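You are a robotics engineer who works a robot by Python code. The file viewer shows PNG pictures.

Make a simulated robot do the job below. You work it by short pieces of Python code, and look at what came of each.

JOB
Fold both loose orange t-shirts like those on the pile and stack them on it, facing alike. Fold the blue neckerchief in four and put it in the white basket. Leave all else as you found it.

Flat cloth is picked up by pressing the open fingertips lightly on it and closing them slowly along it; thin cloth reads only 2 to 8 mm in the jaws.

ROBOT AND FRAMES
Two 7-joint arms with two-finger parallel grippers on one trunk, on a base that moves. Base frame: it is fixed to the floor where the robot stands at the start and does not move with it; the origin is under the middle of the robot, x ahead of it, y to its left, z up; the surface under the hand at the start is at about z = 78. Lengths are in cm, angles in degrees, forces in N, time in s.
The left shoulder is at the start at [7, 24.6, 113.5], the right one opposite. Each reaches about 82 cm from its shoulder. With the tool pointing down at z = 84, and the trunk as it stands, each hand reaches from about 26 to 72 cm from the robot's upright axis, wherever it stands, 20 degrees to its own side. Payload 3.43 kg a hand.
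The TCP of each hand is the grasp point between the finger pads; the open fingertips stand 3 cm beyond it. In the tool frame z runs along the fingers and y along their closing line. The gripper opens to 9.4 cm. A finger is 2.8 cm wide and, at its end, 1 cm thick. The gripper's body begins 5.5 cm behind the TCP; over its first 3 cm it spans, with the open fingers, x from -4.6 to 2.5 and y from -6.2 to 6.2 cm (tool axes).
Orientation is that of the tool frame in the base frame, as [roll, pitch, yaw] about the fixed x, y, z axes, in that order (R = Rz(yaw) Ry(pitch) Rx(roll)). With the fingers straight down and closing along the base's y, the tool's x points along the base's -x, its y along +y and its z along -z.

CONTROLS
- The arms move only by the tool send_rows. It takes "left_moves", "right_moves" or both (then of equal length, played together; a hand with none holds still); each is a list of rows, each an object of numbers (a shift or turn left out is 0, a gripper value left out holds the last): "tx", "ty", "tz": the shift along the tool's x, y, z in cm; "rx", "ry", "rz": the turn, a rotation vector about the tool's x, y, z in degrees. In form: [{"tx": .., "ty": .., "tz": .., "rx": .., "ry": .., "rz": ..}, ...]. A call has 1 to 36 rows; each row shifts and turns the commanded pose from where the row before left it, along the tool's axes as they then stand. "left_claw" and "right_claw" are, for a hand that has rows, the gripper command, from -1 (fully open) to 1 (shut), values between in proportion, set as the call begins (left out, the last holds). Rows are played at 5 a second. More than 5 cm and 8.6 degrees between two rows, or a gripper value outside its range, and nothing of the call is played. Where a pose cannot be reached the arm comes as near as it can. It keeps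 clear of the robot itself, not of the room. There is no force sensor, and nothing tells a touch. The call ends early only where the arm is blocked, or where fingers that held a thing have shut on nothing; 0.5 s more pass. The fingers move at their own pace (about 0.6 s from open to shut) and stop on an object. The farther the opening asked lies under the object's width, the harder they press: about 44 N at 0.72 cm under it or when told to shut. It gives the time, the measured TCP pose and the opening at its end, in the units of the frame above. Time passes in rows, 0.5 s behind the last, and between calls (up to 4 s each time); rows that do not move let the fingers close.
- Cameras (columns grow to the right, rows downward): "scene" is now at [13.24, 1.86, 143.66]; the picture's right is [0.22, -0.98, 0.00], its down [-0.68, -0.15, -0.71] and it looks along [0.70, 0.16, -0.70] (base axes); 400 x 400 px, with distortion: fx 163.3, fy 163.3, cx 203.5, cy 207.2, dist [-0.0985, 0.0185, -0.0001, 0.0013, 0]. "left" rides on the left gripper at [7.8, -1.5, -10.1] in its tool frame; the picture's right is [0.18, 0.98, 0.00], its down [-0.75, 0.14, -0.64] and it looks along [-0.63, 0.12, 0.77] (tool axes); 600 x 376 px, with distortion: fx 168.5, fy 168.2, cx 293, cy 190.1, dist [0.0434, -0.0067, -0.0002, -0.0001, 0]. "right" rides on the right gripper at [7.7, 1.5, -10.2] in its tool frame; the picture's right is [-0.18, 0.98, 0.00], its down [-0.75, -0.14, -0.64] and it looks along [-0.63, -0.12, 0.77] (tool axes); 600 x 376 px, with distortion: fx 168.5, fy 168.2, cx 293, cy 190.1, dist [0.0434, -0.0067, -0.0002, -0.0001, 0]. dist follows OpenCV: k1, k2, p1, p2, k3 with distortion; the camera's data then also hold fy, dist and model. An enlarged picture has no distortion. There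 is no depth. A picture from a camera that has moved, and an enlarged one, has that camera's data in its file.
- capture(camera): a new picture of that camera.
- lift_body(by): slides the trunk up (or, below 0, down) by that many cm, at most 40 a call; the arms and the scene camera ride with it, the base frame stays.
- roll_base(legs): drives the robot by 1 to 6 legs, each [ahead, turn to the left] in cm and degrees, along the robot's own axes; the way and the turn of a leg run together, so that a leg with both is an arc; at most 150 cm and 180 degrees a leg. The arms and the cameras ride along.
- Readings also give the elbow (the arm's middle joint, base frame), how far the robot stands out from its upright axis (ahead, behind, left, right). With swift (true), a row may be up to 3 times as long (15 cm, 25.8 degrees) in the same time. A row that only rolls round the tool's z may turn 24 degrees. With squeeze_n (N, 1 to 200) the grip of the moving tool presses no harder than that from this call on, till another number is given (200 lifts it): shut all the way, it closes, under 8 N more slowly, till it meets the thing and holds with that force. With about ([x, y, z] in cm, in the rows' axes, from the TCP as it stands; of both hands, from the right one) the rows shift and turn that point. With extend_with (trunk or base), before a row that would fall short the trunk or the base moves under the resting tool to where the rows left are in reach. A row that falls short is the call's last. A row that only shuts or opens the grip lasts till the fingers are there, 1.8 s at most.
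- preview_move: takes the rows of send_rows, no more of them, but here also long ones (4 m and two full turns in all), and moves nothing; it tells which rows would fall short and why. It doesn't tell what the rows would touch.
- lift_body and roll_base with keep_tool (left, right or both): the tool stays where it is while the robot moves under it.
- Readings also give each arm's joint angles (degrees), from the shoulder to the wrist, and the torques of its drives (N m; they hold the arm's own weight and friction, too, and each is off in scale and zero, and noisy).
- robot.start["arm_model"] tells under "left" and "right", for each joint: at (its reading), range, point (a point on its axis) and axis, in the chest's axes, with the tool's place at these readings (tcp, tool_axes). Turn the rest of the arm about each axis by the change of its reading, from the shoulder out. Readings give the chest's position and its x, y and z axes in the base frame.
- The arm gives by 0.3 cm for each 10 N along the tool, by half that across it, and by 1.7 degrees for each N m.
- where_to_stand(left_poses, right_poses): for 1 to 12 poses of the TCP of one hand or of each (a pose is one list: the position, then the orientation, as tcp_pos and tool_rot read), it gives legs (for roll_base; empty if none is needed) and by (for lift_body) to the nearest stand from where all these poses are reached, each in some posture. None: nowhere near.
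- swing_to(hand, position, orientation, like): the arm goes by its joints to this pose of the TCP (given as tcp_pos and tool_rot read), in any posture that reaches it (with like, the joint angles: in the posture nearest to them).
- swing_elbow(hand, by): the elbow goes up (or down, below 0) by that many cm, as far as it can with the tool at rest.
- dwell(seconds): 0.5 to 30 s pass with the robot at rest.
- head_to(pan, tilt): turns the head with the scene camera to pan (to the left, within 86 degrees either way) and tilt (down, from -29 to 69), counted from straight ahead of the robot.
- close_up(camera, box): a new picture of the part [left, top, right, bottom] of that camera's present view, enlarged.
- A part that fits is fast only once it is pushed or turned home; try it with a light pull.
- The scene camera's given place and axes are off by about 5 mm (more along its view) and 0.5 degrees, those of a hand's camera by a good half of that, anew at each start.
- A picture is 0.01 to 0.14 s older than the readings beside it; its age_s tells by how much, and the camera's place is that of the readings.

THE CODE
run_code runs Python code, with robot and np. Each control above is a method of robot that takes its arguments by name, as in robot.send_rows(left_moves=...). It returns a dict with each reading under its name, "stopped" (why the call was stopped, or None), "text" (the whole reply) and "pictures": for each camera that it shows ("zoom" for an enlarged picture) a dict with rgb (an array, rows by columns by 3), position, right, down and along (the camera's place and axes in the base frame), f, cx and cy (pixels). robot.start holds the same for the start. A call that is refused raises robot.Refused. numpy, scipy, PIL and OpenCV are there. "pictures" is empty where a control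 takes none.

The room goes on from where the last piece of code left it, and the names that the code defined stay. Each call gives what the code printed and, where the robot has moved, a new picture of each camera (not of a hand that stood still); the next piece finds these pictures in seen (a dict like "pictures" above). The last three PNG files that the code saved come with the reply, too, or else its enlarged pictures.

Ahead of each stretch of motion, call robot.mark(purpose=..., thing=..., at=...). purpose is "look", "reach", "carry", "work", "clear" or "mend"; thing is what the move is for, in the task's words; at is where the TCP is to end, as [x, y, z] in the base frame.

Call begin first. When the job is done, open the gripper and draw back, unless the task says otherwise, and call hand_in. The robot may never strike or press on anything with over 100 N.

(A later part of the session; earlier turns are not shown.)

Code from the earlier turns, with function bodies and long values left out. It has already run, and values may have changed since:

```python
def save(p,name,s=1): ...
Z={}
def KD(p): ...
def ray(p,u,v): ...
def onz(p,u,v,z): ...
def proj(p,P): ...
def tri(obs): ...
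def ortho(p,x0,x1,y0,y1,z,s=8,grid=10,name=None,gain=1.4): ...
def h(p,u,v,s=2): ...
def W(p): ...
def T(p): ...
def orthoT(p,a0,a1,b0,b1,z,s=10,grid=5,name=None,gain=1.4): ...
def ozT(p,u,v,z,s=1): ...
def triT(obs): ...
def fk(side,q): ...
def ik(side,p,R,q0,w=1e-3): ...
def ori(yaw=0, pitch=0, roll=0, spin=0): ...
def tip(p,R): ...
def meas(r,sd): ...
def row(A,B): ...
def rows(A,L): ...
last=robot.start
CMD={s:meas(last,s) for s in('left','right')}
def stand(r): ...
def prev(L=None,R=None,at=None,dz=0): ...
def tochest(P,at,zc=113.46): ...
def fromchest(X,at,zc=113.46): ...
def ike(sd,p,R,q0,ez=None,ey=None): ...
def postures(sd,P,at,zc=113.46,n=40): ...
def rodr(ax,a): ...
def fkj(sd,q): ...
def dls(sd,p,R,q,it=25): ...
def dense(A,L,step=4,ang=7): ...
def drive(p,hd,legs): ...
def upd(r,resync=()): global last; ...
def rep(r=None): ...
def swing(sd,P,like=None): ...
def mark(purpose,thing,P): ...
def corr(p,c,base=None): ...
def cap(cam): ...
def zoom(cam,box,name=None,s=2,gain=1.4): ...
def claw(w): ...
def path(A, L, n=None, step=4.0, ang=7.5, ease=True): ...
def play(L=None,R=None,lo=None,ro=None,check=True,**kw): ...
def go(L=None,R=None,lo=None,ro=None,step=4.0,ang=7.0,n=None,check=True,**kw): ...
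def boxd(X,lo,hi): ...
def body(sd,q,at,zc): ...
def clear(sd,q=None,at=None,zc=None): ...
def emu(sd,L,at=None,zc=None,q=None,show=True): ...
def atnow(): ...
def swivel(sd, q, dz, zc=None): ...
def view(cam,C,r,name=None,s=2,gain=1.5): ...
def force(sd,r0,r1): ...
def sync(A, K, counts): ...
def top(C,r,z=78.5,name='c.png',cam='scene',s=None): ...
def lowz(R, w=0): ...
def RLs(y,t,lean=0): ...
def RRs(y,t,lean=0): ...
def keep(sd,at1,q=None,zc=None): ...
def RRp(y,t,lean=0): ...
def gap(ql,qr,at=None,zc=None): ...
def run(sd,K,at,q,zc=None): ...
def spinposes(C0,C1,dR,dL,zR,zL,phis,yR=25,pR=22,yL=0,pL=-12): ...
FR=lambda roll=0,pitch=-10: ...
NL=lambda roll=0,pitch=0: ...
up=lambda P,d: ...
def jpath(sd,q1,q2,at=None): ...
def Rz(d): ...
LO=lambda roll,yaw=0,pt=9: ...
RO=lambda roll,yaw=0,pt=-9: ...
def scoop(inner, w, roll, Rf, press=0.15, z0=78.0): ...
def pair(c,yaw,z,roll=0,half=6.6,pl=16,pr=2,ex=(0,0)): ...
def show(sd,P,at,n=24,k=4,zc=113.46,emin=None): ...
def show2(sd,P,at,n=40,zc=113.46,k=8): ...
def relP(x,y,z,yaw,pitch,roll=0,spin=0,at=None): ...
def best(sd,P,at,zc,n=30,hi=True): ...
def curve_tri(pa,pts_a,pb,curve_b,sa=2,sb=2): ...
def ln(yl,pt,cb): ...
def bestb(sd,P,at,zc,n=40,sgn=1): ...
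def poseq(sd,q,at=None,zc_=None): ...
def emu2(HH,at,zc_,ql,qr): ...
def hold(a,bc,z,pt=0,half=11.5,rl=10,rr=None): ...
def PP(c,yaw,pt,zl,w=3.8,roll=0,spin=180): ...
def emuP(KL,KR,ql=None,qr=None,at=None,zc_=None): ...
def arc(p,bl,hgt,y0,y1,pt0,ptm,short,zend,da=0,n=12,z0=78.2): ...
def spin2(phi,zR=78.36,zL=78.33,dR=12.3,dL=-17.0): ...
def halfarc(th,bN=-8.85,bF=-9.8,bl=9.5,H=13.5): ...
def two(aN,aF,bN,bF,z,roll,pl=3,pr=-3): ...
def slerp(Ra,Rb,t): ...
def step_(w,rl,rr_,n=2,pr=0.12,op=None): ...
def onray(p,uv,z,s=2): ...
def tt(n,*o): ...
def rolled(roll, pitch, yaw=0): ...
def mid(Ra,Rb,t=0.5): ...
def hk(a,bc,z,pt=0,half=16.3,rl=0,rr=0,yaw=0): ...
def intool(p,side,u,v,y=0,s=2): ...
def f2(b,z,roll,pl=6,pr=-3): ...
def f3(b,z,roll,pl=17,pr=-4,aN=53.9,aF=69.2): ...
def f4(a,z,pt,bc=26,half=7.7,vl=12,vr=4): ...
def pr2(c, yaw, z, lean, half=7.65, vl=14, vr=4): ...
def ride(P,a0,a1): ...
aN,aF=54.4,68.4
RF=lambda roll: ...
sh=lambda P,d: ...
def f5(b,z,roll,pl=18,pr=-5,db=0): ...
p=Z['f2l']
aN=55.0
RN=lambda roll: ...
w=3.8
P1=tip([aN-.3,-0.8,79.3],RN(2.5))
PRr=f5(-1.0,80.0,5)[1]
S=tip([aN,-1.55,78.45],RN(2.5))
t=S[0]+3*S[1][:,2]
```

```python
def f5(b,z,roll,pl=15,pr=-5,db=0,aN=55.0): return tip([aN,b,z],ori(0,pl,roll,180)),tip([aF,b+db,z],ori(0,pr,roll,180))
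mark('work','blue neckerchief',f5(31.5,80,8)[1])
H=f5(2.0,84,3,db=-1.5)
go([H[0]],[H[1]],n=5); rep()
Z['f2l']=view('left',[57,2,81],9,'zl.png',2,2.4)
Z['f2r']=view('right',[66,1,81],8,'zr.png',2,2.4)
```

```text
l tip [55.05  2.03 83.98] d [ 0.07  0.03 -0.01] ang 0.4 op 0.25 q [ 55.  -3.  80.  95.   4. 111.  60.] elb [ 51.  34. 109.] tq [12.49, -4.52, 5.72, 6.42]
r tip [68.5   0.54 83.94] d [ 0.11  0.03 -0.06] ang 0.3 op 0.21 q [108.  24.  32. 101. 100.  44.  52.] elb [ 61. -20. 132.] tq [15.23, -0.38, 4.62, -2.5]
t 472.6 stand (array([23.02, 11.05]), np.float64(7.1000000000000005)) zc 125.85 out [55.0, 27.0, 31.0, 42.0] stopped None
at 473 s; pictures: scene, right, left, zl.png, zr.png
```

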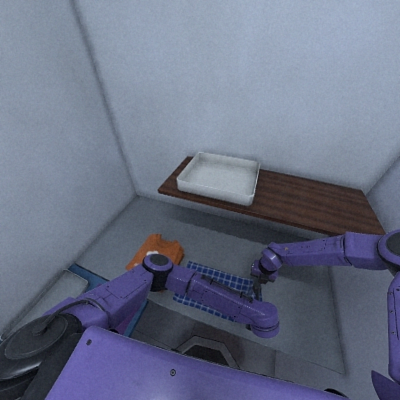

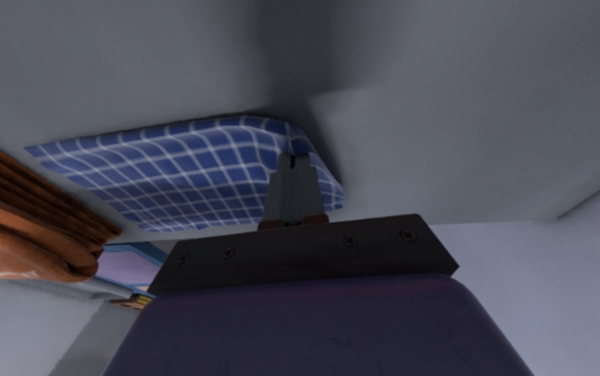

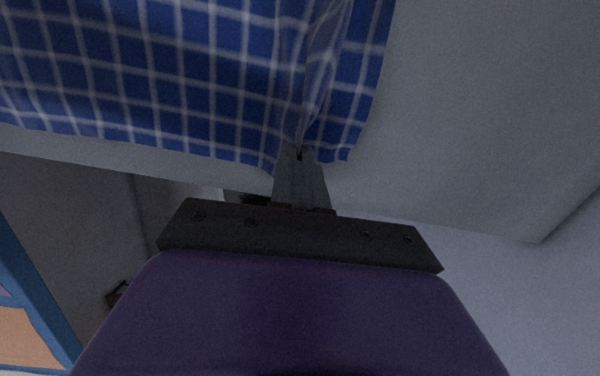

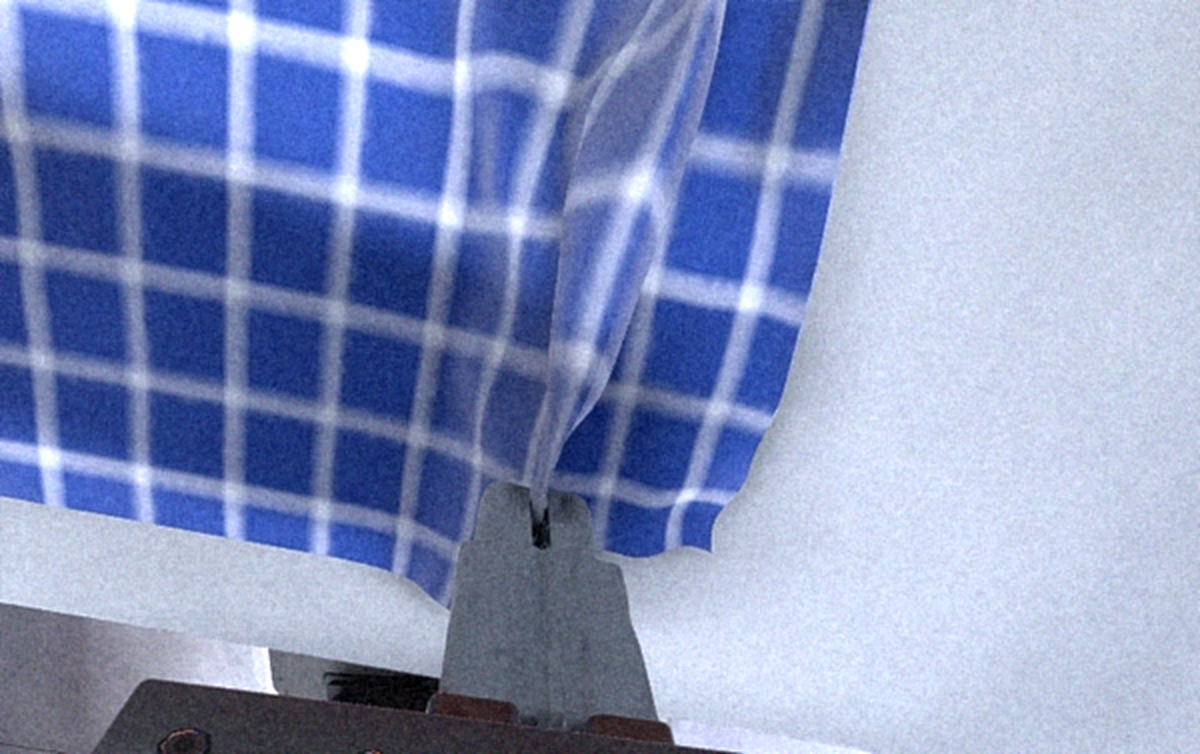

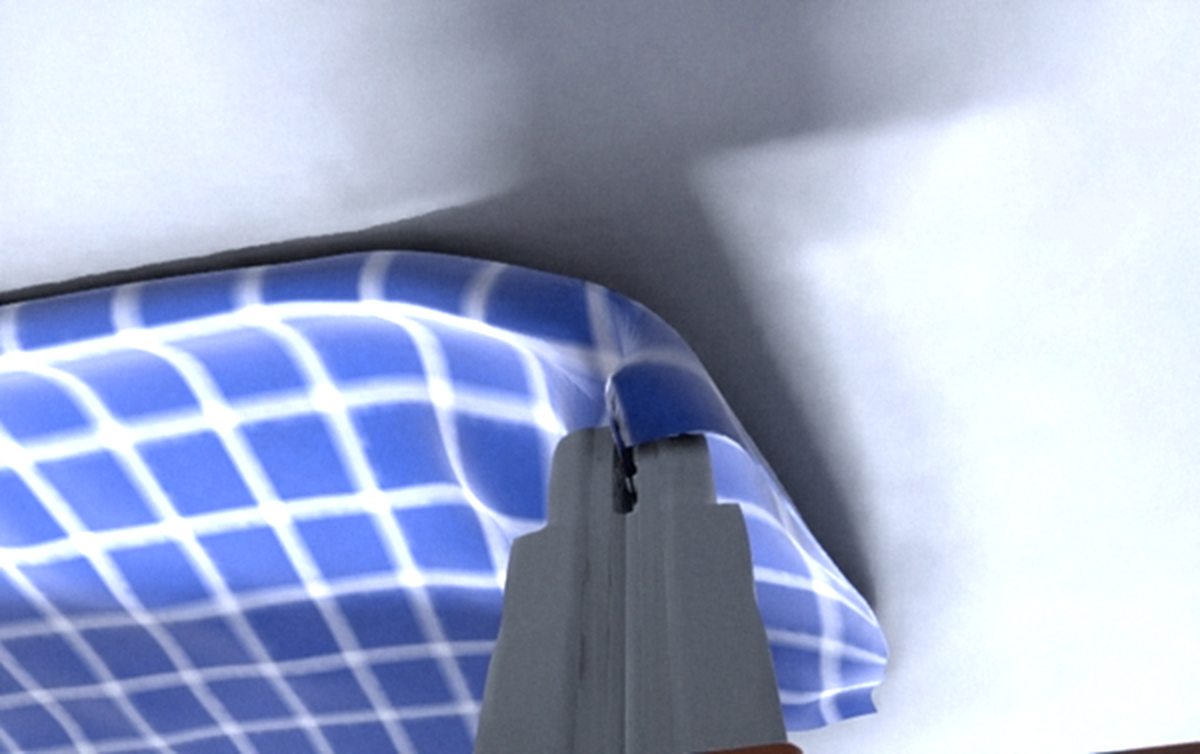

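```python
p=Z['f2l']
print([np.round(ozT(p,u,v,78.1,2)[:2],1).tolist() for u,v in ((712,550),(718,515),(745,485),(772,420),(805,315),(835,170))])
print('stripe',[np.round(ozT(p,u,v,78.1,2)[:2],1).tolist() for u,v in ((675,548),(686,496),(718,408),(748,298),(775,160))])
print('near edge',[np.round(ozT(p,u,v,78.1,2)[:2],1).tolist() for u,v in ((640,558),(600,553),(320,555),(150,520))])
zz=view('left',[55,-2,78.5],4,'zl.png',2,2.6)
zr=view('right',[56,-3,78.5],4,'zr.png',2,2.6)
tt('corner',(p,712,550),(Z['f2r'],876,712))
tt('stripe end',(p,745,497),(Z['f2r'],880,686))
```

```text
[[54.3, -4.8], [55.5, -4.6], [56.6, -5.1], [58.7, -5.3], [61.7, -5.2], [65.1, -4.7]]
stripe [[54.1, -3.5], [55.9, -3.3], [58.7, -3.5], [61.8, -3.4], [65.0, -3.0]]
near edge [[53.5, -2.4], [53.4, -1.0], [51.5, 8.7], [51.7, 14.5]]
corner [54.2 -4.9 77.7] [0. 0.]
stripe end [56.3 -5.  78.4] [0.14 0.14]
at 473 s; pictures: zl.png, zr.png
```

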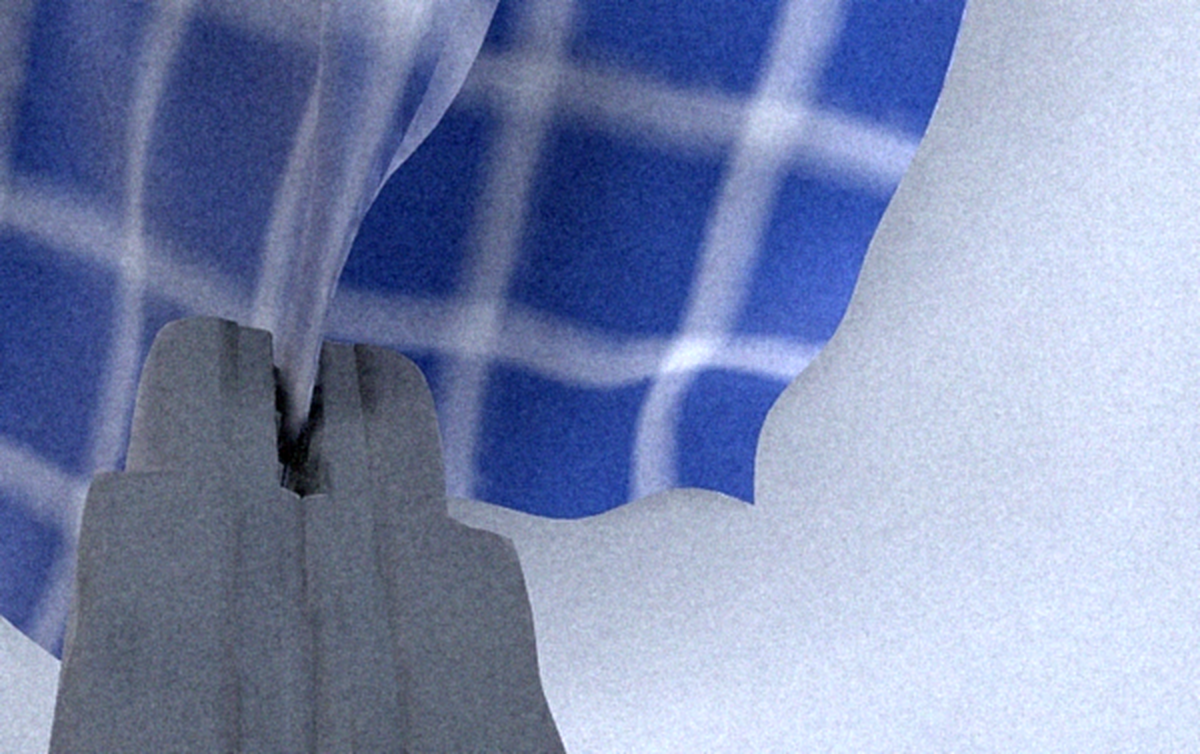

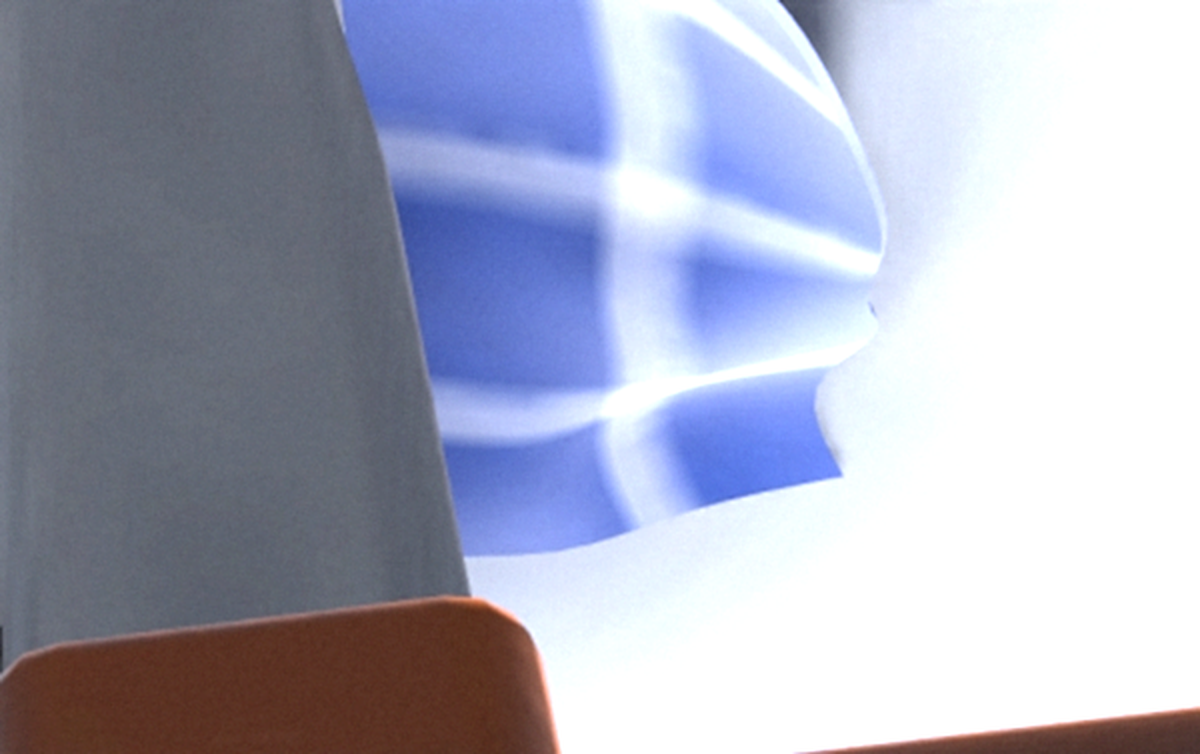

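```python
aN=55.5
RN=lambda roll:ori(0,15,roll,180)
def tilt(side):
    R=meas(last,side)[1]; y=R[:,1]*(1 if R[1,1]<0 else -1); return round(float(np.degrees(np.arcsin(-y[2]))),2)   # >0: the -b finger is lower
mark('mend','blue neckerchief',tip([aN,-1.5,78.4],RN(0)))
P1=tip([aN-.4,0.2,79.3],RN(1)); PRr=f5(-1.3,79.8,4,pr=-7)[1]
emuP([P1],[PRr])
go([P1],[PRr],n=5)
go([tip([aN,-1.45,78.9],RN(0.3))],None,lo=3.8,n=3)
rep(); print(tilt('left'))
Z['f2l']=view('left',[55,-2,78.5],5,'zl.png',2,2.6)
S=tip([aN,-1.45,78.4],RN(.3)); t=S[0]+3*S[1][:,2]
print(np.round(proj(Z['f2l'],[W(t+sg*1.9*S[1][:,1]+sx*1.1*S[1][:,0]) for sg in (1,-1) for sx in (1,-1)])*2).tolist())
```

```text
[55.  0. 79.] [ 48.  -6.  79.  86.   2. 102.  62.] | [68. -1. 80.] [101.  26.  32.  96. 101.  42.  47.] gap 3.4 shelf 24.3 5.8 wall 9.6 [0.0, 0.0]
l tip [55.58 -1.39 78.87] d [ 0.08  0.05 -0.03] ang 0.3 op 3.84 q [ 48.  -9.  79.  82.   3. 100.  62.] elb [ 48.  31. 106.] tq [10.92, -6.06, 4.9, 6.63]
r tip [68.5  -1.27 79.74] d [ 0.08  0.05 -0.06] ang 0.4 op 0.21 q [100.  25.  32.  96. 100.  42.  47.] elb [ 61. -20. 128.] tq [15.66, -0.18, 4.33, -1.96]
t 475.4 stand (array([23.02, 11.05]), np.float64(7.1000000000000005)) zc 125.85 out [56.0, 27.0, 31.0, 43.0] stopped None
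0.58
[[672.0, 356.0], [634.0, 480.0], [415.0, 310.0], [398.0, 442.0]]
at 475 s; pictures: scene, right, left, zl.png
```

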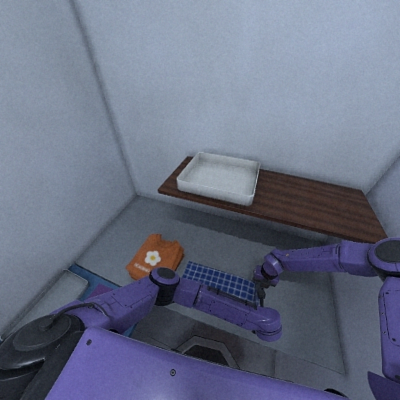

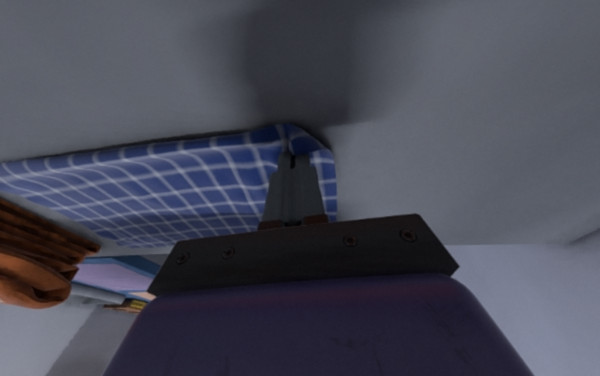

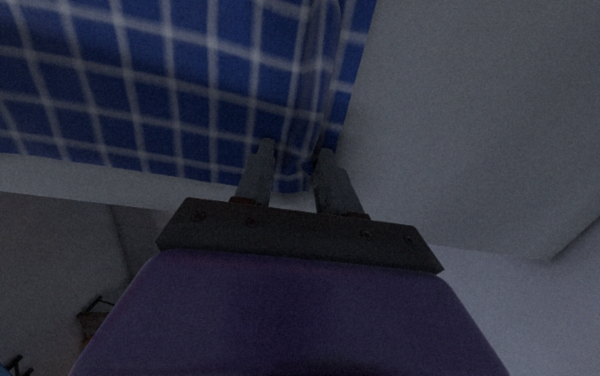

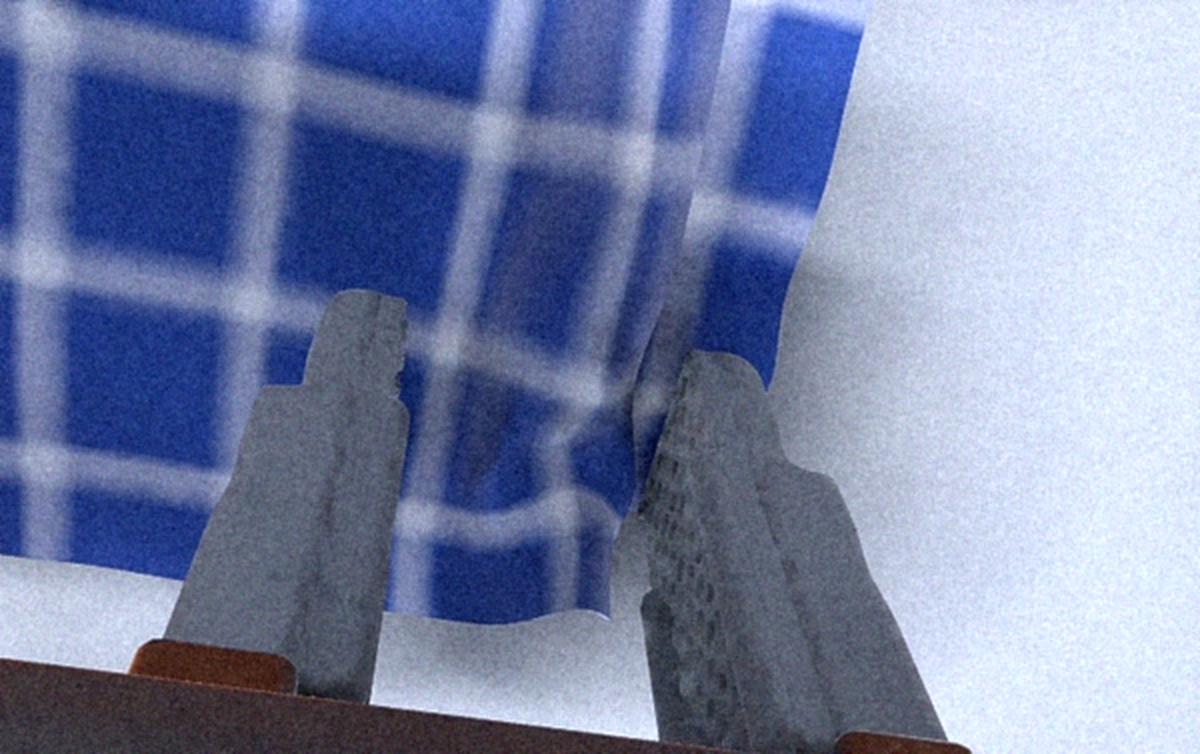

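```python
go([tip([aN,-1.45,78.15],RN(0.0))],None,n=2); rep(); print(tilt('left'),last['left_joint torques'])
Z['f2l']=view('left',[55,-2,78.5],5,'zl.png',2,2.6)
```

```text
l tip [55.56 -1.47 78.5 ] d [ 0.07 -0.02  0.35] ang 0.4 op 3.76 q [47. -8. 79. 82.  3. 99. 62.] elb [ 48.  31. 106.] tq [8.1, -2.77, 3.0, 4.84]
r tip [68.46 -1.25 79.74] d [ 0.04  0.06 -0.06] ang 0.4 op 0.21 q [100.  25.  32.  96. 100.  42.  47.] elb [ 61. -20. 128.] tq [16.47, -0.32, 4.36, -1.72]
t 476.4 stand (array([23.02, 11.05]), np.float64(7.1000000000000005)) zc 125.85 out [55.0, 27.0, 31.0, 43.0] stopped None
0.19 [8.1, -2.77, 3.0, 4.84, 0.38, -0.11, 0.08]
at 476 s; pictures: scene, left, zl.png
```

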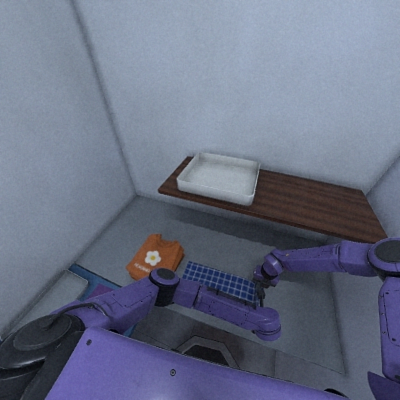

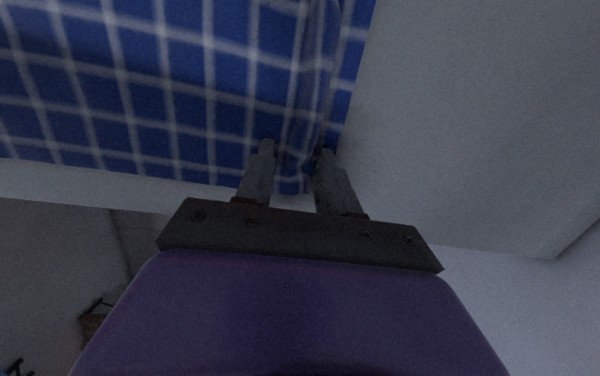

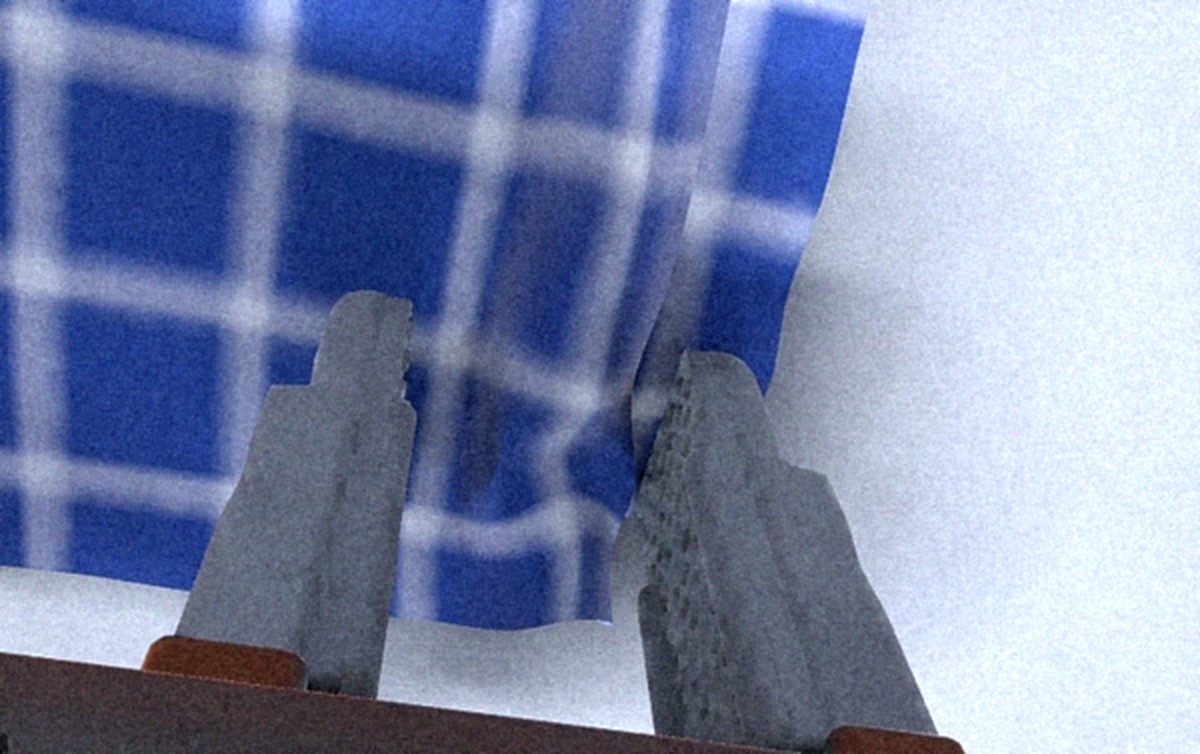

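```python
go([tip([aN,-1.45,78.14],RN(0.6))],None,n=1)
go([tip([aN,-0.7,78.14],RN(0.7))],None,lo=2.2,n=3,squeeze_n=20); rep(); print(tilt('left'))
Z['f2l']=view('left',[55,-1,78.5],6,'zl.png',2,2.6)
```

```text
l tip [55.52 -0.78 78.5 ] d [ 0.02 -0.06  0.36] ang 0.5 op 2.17 q [ 48.  -7.  79.  83.   3. 100.  62.] elb [ 48.  32. 106.] tq [9.17, -2.49, 2.92, 3.46]
r tip [68.45 -1.28 79.76] d [ 0.04  0.03 -0.04] ang 0.4 op 0.21 q [100.  25.  32.  96. 100.  42.  47.] elb [ 61. -20. 128.] tq [15.87, -0.53, 4.52, -1.89]
t 477.8 stand (array([23.02, 11.05]), np.float64(7.1000000000000005)) zc 125.85 out [55.0, 27.0, 31.0, 43.0] stopped None
0.29
at 478 s; pictures: scene, left, zl.png
```

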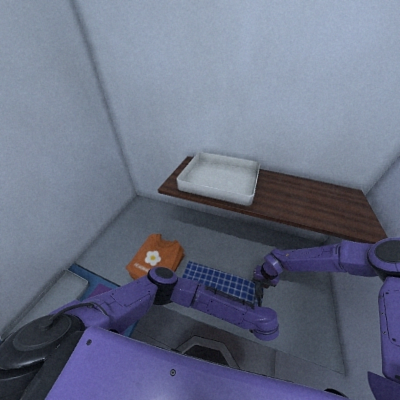

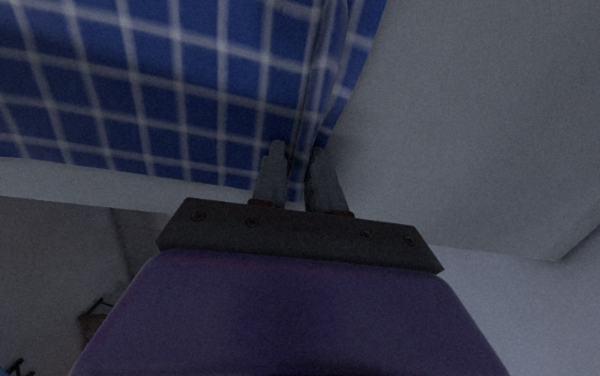

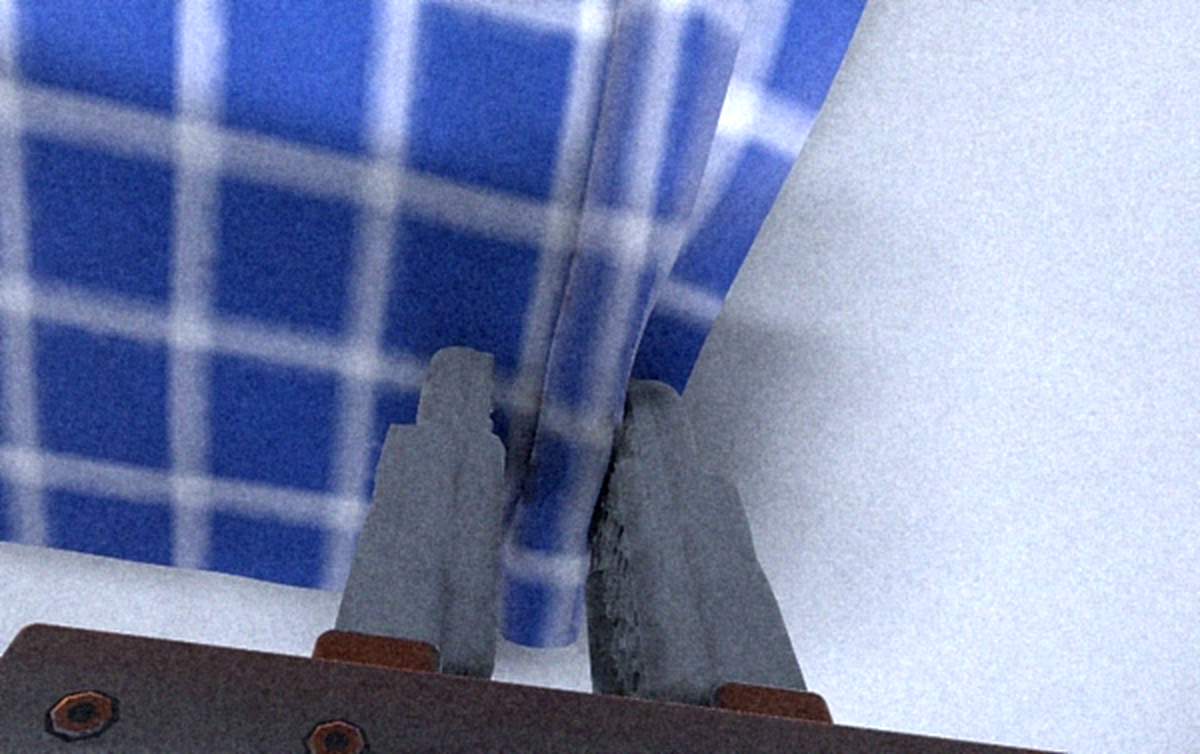

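```python
go([tip([aN,0.15,78.16],RN(0.7))],None,lo=0,n=3,squeeze_n=25); rep()
def f5(b,z,roll,pl=15,pr=-6,db=0): return tip([aN,b,z],ori(0,pl,roll,180)),tip([aF,b+db,z],ori(0,pr,roll,180))
mark('work','blue neckerchief',f5(31.5,80,8)[1])
H=f5(2.5,84,2,db=-1.8)
go([H[0]],[H[1]],n=5); rep()
Z['f2l']=view('left',[57,2,81],9,'zl.png',2,2.4)
Z['f2r']=view('right',[64,1,81],9,'zr.png',2,2.4)
```

```text
l tip [55.51 -0.03 78.5 ] d [ 0.01 -0.14  0.34] ang 0.6 op 0.25 q [ 48.  -6.  79.  85.   3. 100.  62.] elb [ 48.  33. 106.] tq [8.4, -1.9, 2.91, 4.24]
r tip [68.46 -1.28 79.76] d [ 0.05  0.03 -0.04] ang 0.4 op 0.21 q [100.  25.  32.  96. 100.  42.  47.] elb [ 61. -20. 128.] tq [15.9, -0.4, 4.47, -1.96]
t 478.9 stand (array([23.02, 11.05]), np.float64(7.1000000000000005)) zc 125.85 out [55.0, 27.0, 31.0, 43.0] stopped None
l tip [55.52  2.57 83.95] d [ 0.03  0.08 -0.05] ang 0.3 op 0.27 q [ 55.  -1.  80.  97.   4. 109.  60.] elb [ 50.  35. 109.] tq [13.33, -4.47, 5.89, 6.12]
r tip [68.45  0.71 83.96] d [ 0.05  0.   -0.04] ang 0.2 op 0.21 q [107.  22.  32. 100. 101.  45.  50.] elb [ 61. -19. 132.] tq [15.76, -0.64, 4.71, -2.67]
t 480.5 stand (array([23.02, 11.05]), np.float64(7.1000000000000005)) zc 125.93 out [56.0, 27.0, 31.0, 42.0] stopped None
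at 481 s; pictures: scene, right, left, zl.png, zr.png
```

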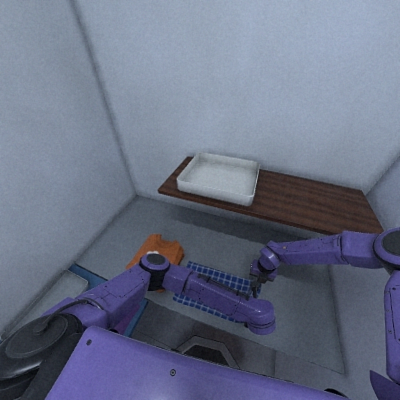

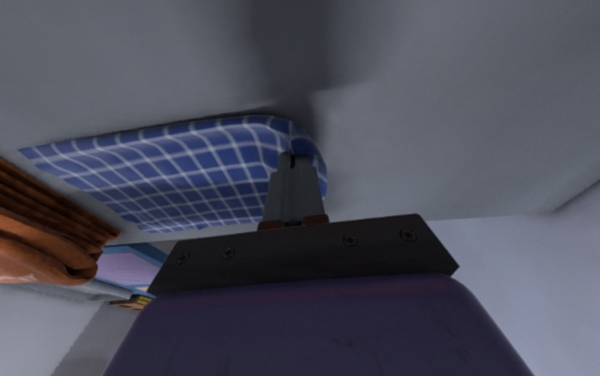

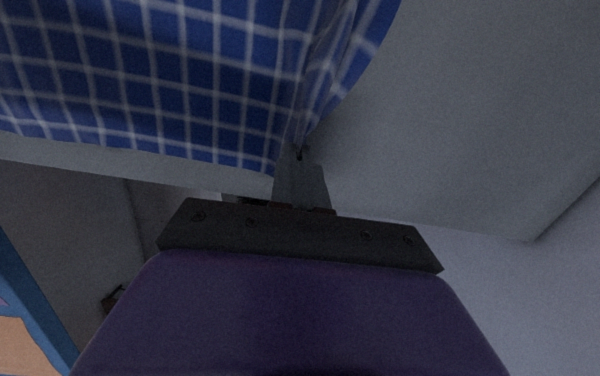

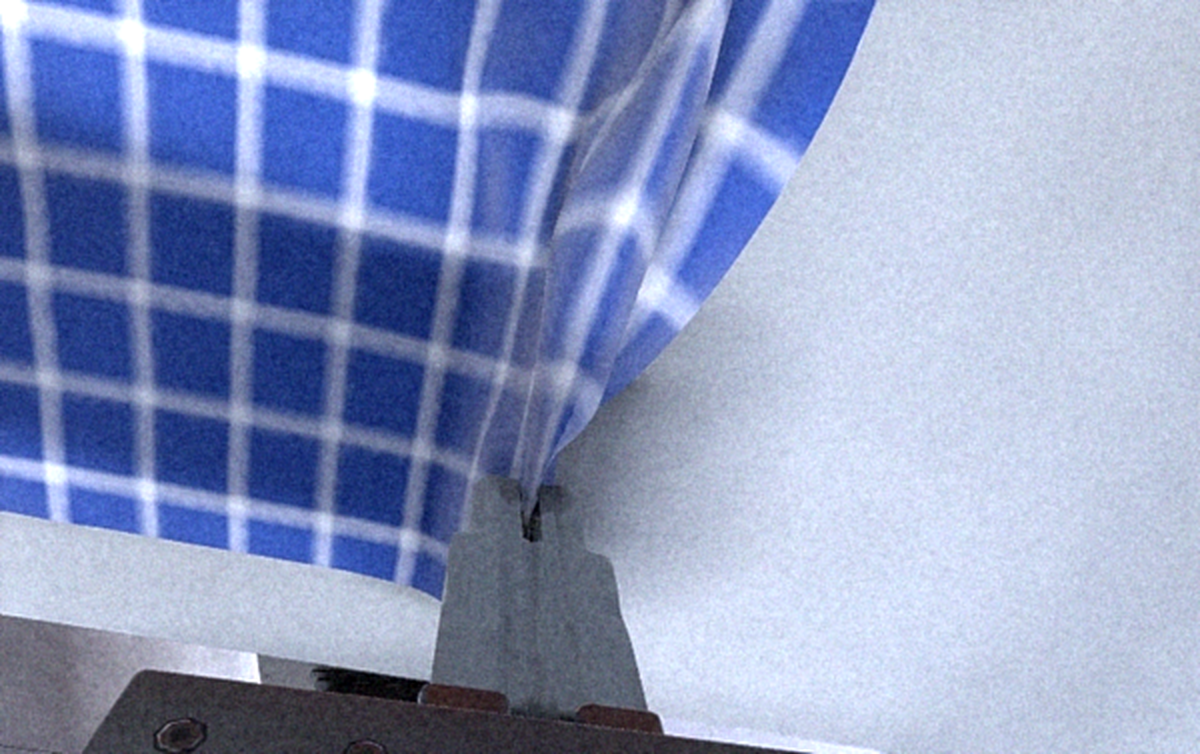

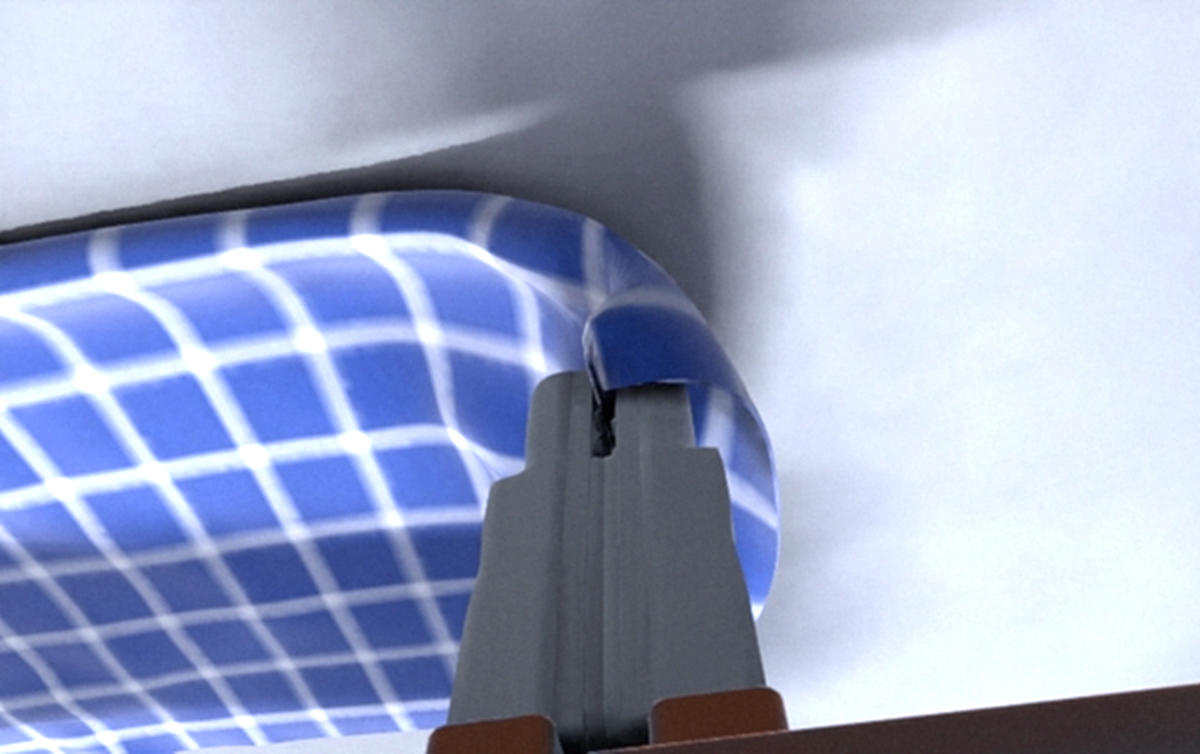

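```python
def f6(bl,br,zl,zr,roll,pl,pr,al=55.0): return tip([al,bl,zl],ori(0,pl,roll,180)),tip([68.5,br,zr],ori(0,pr,roll,180))
H=[f6(8,7.3,89.3,90.3,0,18,-2,55.3),f6(15,15.3,91.3,92.8,-2,20,0,55.1),f6(23,24.5,88.3,89.5,0,19,-1),f6(27.3,29.4,83.5,84.2,4,18,-3,54.9),f6(29,31.3,80.4,80.5,6,17,-3,54.9)]
KL=[x[0] for x in H]; KR=[x[1] for x in H]
emuP(KL,KR)
cn=[4,4,5,4,3]
PL_,PR_=sync(CMD['left'],KL,cn),sync(CMD['right'],KR,cn)
print(robot.preview_move(left_moves=rows(CMD['left'],PL_),right_moves=rows(CMD['right'],PR_))['text'])
```

```text
[55.  8. 89.] [ 61.  10.  81. 114.   3. 114.  61.] | [68.  7. 90.] [115.  14.  37. 103. 101.  51.  59.] gap 3.3 shelf 18.6 3.6 wall 15.3 [0.0, 0.0]
[55. 15. 91.] [ 63.  26.  82. 129.   2. 111.  61.] | [68. 15. 93.] [115.   2.  44.  94. 104.  58.  61.] gap 3.5 shelf 18.3 4.0 wall 17.5 [0.0, 0.0]
[55. 23. 88.] [ 60.  42.  80. 134.   2. 102.  58.] | [68. 24. 90.] [104. -11.  47.  74. 106.  62.  58.] gap 3.5 shelf 19.6 4.3 wall 17.5 [0.0, 0.0]
[55. 27. 84.] [ 57.  47.  76. 130.  -1.  97.  58.] | [68. 29. 84.] [ 90. -18.  46.  55. 107.  62.  52.] gap 3.7 shelf 22.2 6.8 wall 17.5 [0.0, 0.0]
[55. 29. 80.] [ 54.  47.  75. 125.  -1.  93.  59.] | [68. 31. 80.] [ 78. -20.  53.  43.  95.  65.  49.] gap 3.7 shelf 24.2 9.2 wall 17.5 [0.0, 0.0]
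every row is in reach
at 481 s; pictures: scene
```

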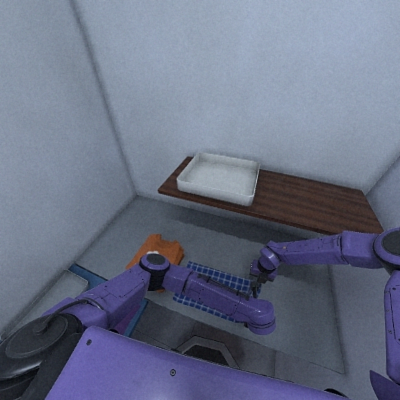

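```python
play(PL_,PR_); rep()
Z['f3l']=view('left',[58,26,79],11,'zl.png',2,2.2)
Z['f3r']=view('right',[64,26,79],11,'zr.png',2,2.2)
Z['f3s']=view('scene',[61,24,79],14,'zs.png',2,1.8)
```

```text
l tip [55.08 29.12 80.27] d [ 0.17  0.12 -0.13] ang 0.3 op 0.27 q [ 54.  48.  75. 125.  -2.  93.  59.] elb [ 41.  57. 113.] tq [9.1, 1.02, 3.59, 8.0]
r tip [68.49 31.42 80.45] d [ 0.01  0.11 -0.05] ang 0.5 op 0.21 q [ 78. -22.  50.  40. 100.  65.  46.] elb [ 56.   3. 118.] tq [17.03, -1.83, 3.31, -4.98]
t 485.1 stand (array([23.02, 11.05]), np.float64(7.1000000000000005)) zc 125.93 out [58.0, 27.0, 51.0, 32.0] stopped None
at 485 s; pictures: scene, right, left, zl.png, zr.png, zs.png
```

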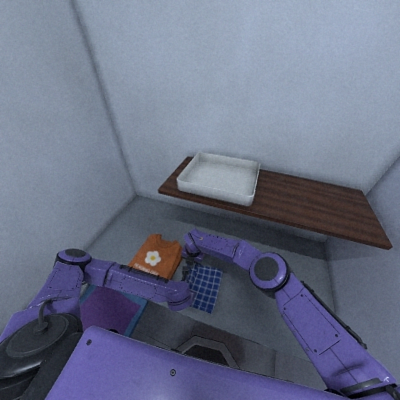

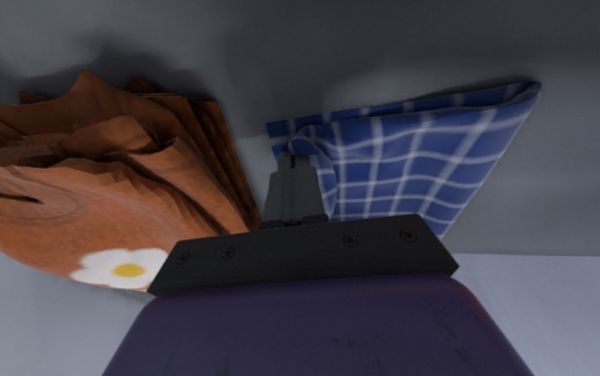

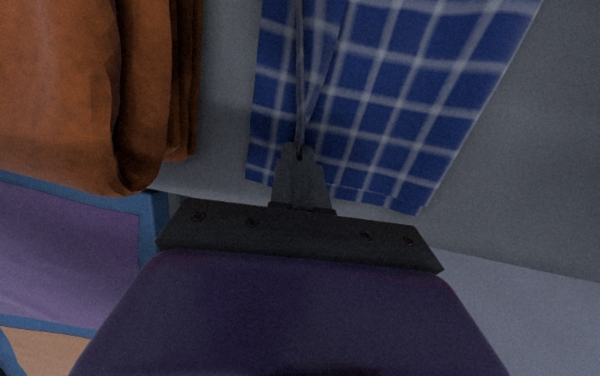

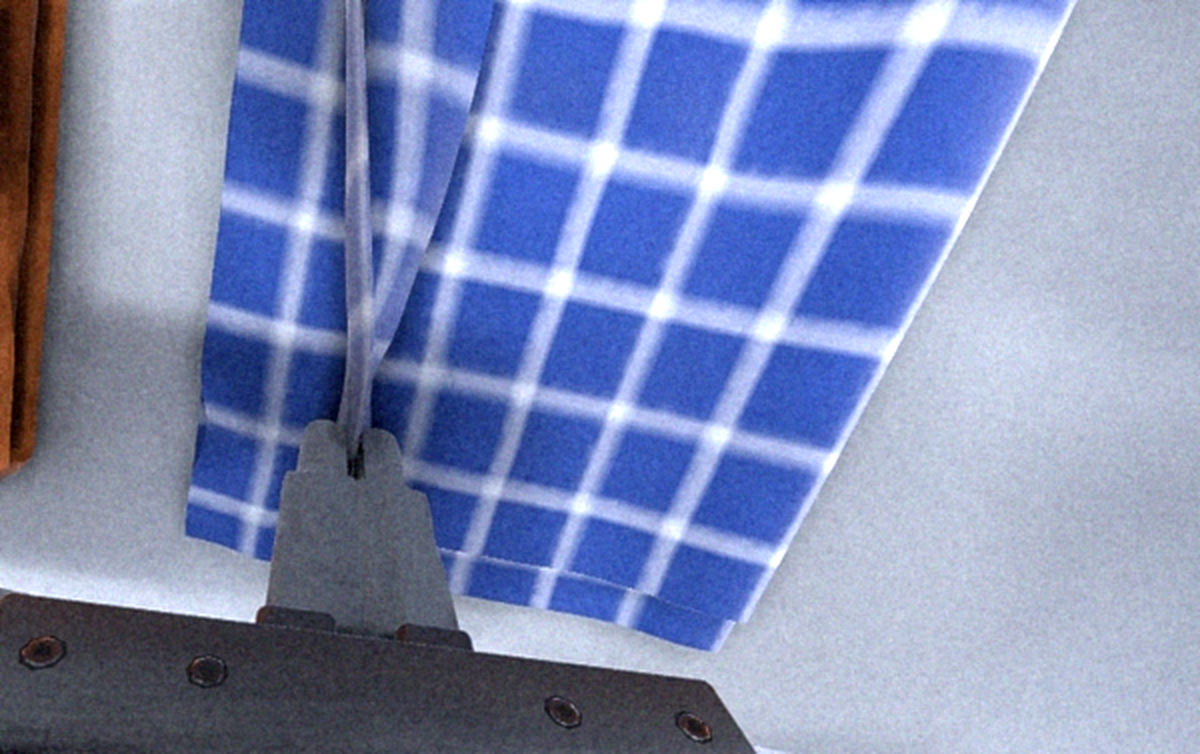

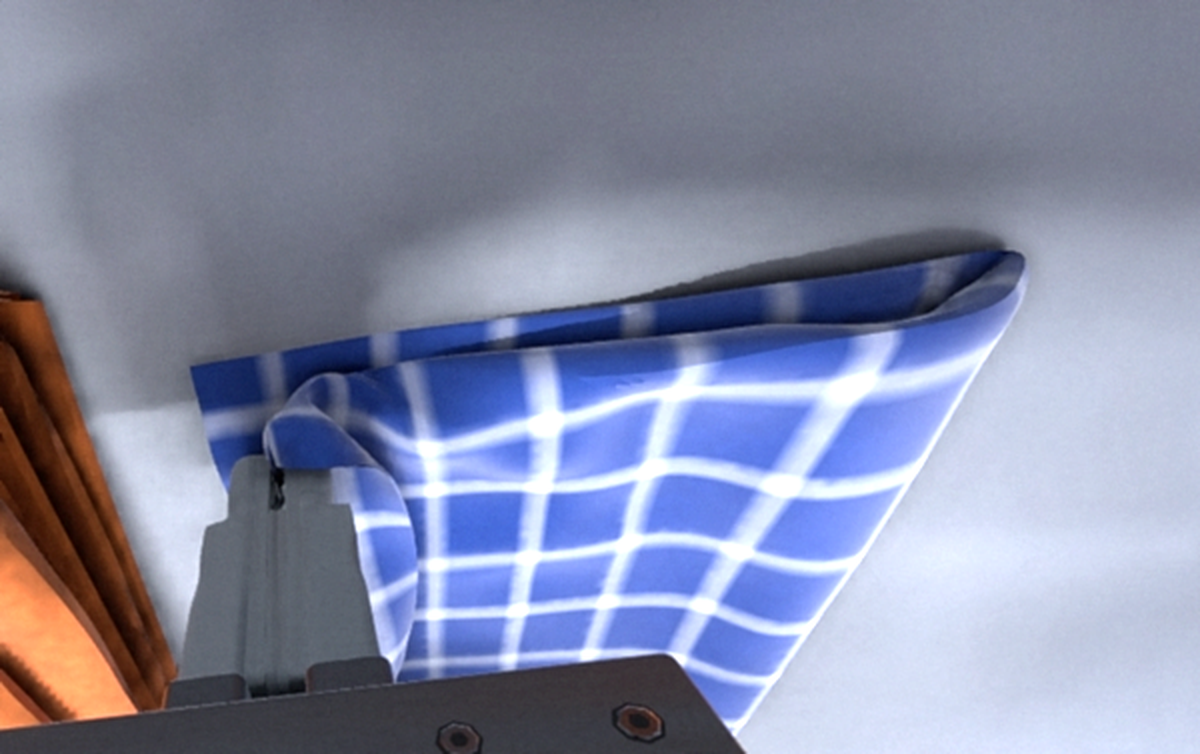

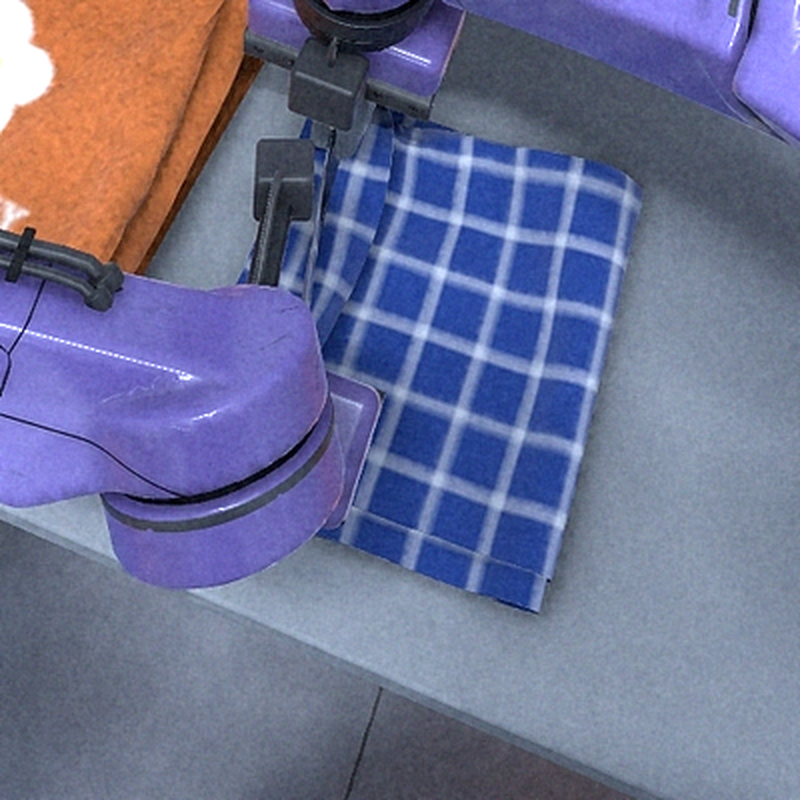

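```python
p=Z['f3l']
print('row a',[np.round(ozT(p,u,v,z,2)[:2],1).tolist() for u,v,z in ((893,350,79),(767,327,79.3),(660,305,78.6),(560,287,78.5),(455,265,78.6))])
print('row near',[np.round(ozT(p,u,v,z,2)[:2],1).tolist() for u,v,z in ((778,560,79),(672,527,79.2),(582,505,78.6),(492,488,78.5))])
print('lower half edge',[np.round(ozT(p,u,v,78.3,2)[:2],1).tolist() for u,v in ((185,535),(208,315),(240,60))])
p=Z['f3r']
print('row far',[np.round(ozT(p,u,v,z,2)[:2],1).tolist() for u,v,z in ((915,470,79.2),(782,485,79.6),(655,468,78.8),(540,485,78.7),(435,490,78.7))], np.round(ozT(p,192,367,78.5,2),1))
```

```text
row a [[61.1, 15.1], [60.9, 18.9], [61.0, 21.5], [60.8, 24.3], [60.8, 27.3]]
row near [[54.9, 15.0], [55.2, 18.8], [55.2, 21.4], [55.1, 24.3]]
lower half edge [[51.2, 33.8], [58.1, 33.9], [64.0, 33.7]]
row far [[67.0, 15.4], [67.1, 18.6], [67.5, 21.3], [67.2, 24.2], [67.3, 27.1]] [71.9 33.4 78.5]
at 485 s; pictures: none, as the robot has not moved
```

```python
H=[f6(30,32.0,80.1,80.6,8,17,-3,54.9),f6(33.3,33.6,80.0,81.0,14,17,-3,54.9),f6(33.8,33.8,83,84,16,17,-3,54.9),f6(26,26,85.5,86,7,17,-3,54.7)]
KL=[x[0] for x in H]; KR=[x[1] for x in H]
emuP(KL,KR)
mark('clear','blue neckerchief',KR[-1])
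go(KL[:1],KR[:1],lo=3.2,ro=2.2,n=3)
cn=[4,3,4]
play(sync(CMD['left'],KL[1:],cn),sync(CMD['right'],KR[1:],cn)); rep()
Z['f3l']=view('left',[58,25,79],12,'zl.png',2,2.2)
Z['f3r']=view('right',[64,25,79],12,'zr.png',2,2.2)
Z['f3s']=view('scene',[61,24,79],14,'zs.png',2,1.8)
```

```text
[55. 30. 80.] [ 55.  47.  75. 125.  -2.  95.  58.] | [68. 32. 81.] [ 79. -20.  52.  44.  99.  61.  49.] gap 3.6 shelf 24.4 9.2 wall 17.5 [0.0, 0.0]
[55. 33. 80.] [ 56.  48.  72. 124.  -5. 100.  56.] | [68. 34. 81.] [ 78. -18.  54.  46. 100.  55.  51.] gap 3.5 shelf 24.6 9.1 wall 17.5 [0.0, 0.0]
[55. 34. 83.] [ 60.  49.  72. 129.  -4. 106.  54.] | [68. 34. 84.] [ 83. -14.  56.  54. 100.  54.  54.] gap 3.5 shelf 22.6 7.4 wall 17.5 [0.0, 0.0]
[55. 26. 86.] [ 60.  42.  77. 130.  -0. 106.  56.] | [68. 26. 86.] [93. -6. 52. 71. 98. 58. 58.] gap 3.8 shelf 21.0 5.6 wall 17.5 [0.0, 0.0]
l tip [54.74 26.15 85.4 ] d [ 0.04  0.14 -0.1 ] ang 0.2 op 3.15 q [ 60.  43.  76. 131.   0. 105.  56.] elb [ 44.  56. 114.] tq [10.64, 1.56, 5.03, 7.49]
r tip [68.56 26.12 85.97] d [ 0.06  0.12 -0.03] ang 0.3 op 2.2 q [92. -7. 53. 69. 98. 59. 58.] elb [ 60.  -4. 125.] tq [16.44, -0.15, 5.57, -3.42]
t 489.2 stand (array([23.02, 11.05]), np.float64(7.1000000000000005)) zc 125.93 out [58.0, 27.0, 49.0, 31.0] stopped None
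at 489 s; pictures: scene, right, left, zl.png, zr.png, zs.png
```

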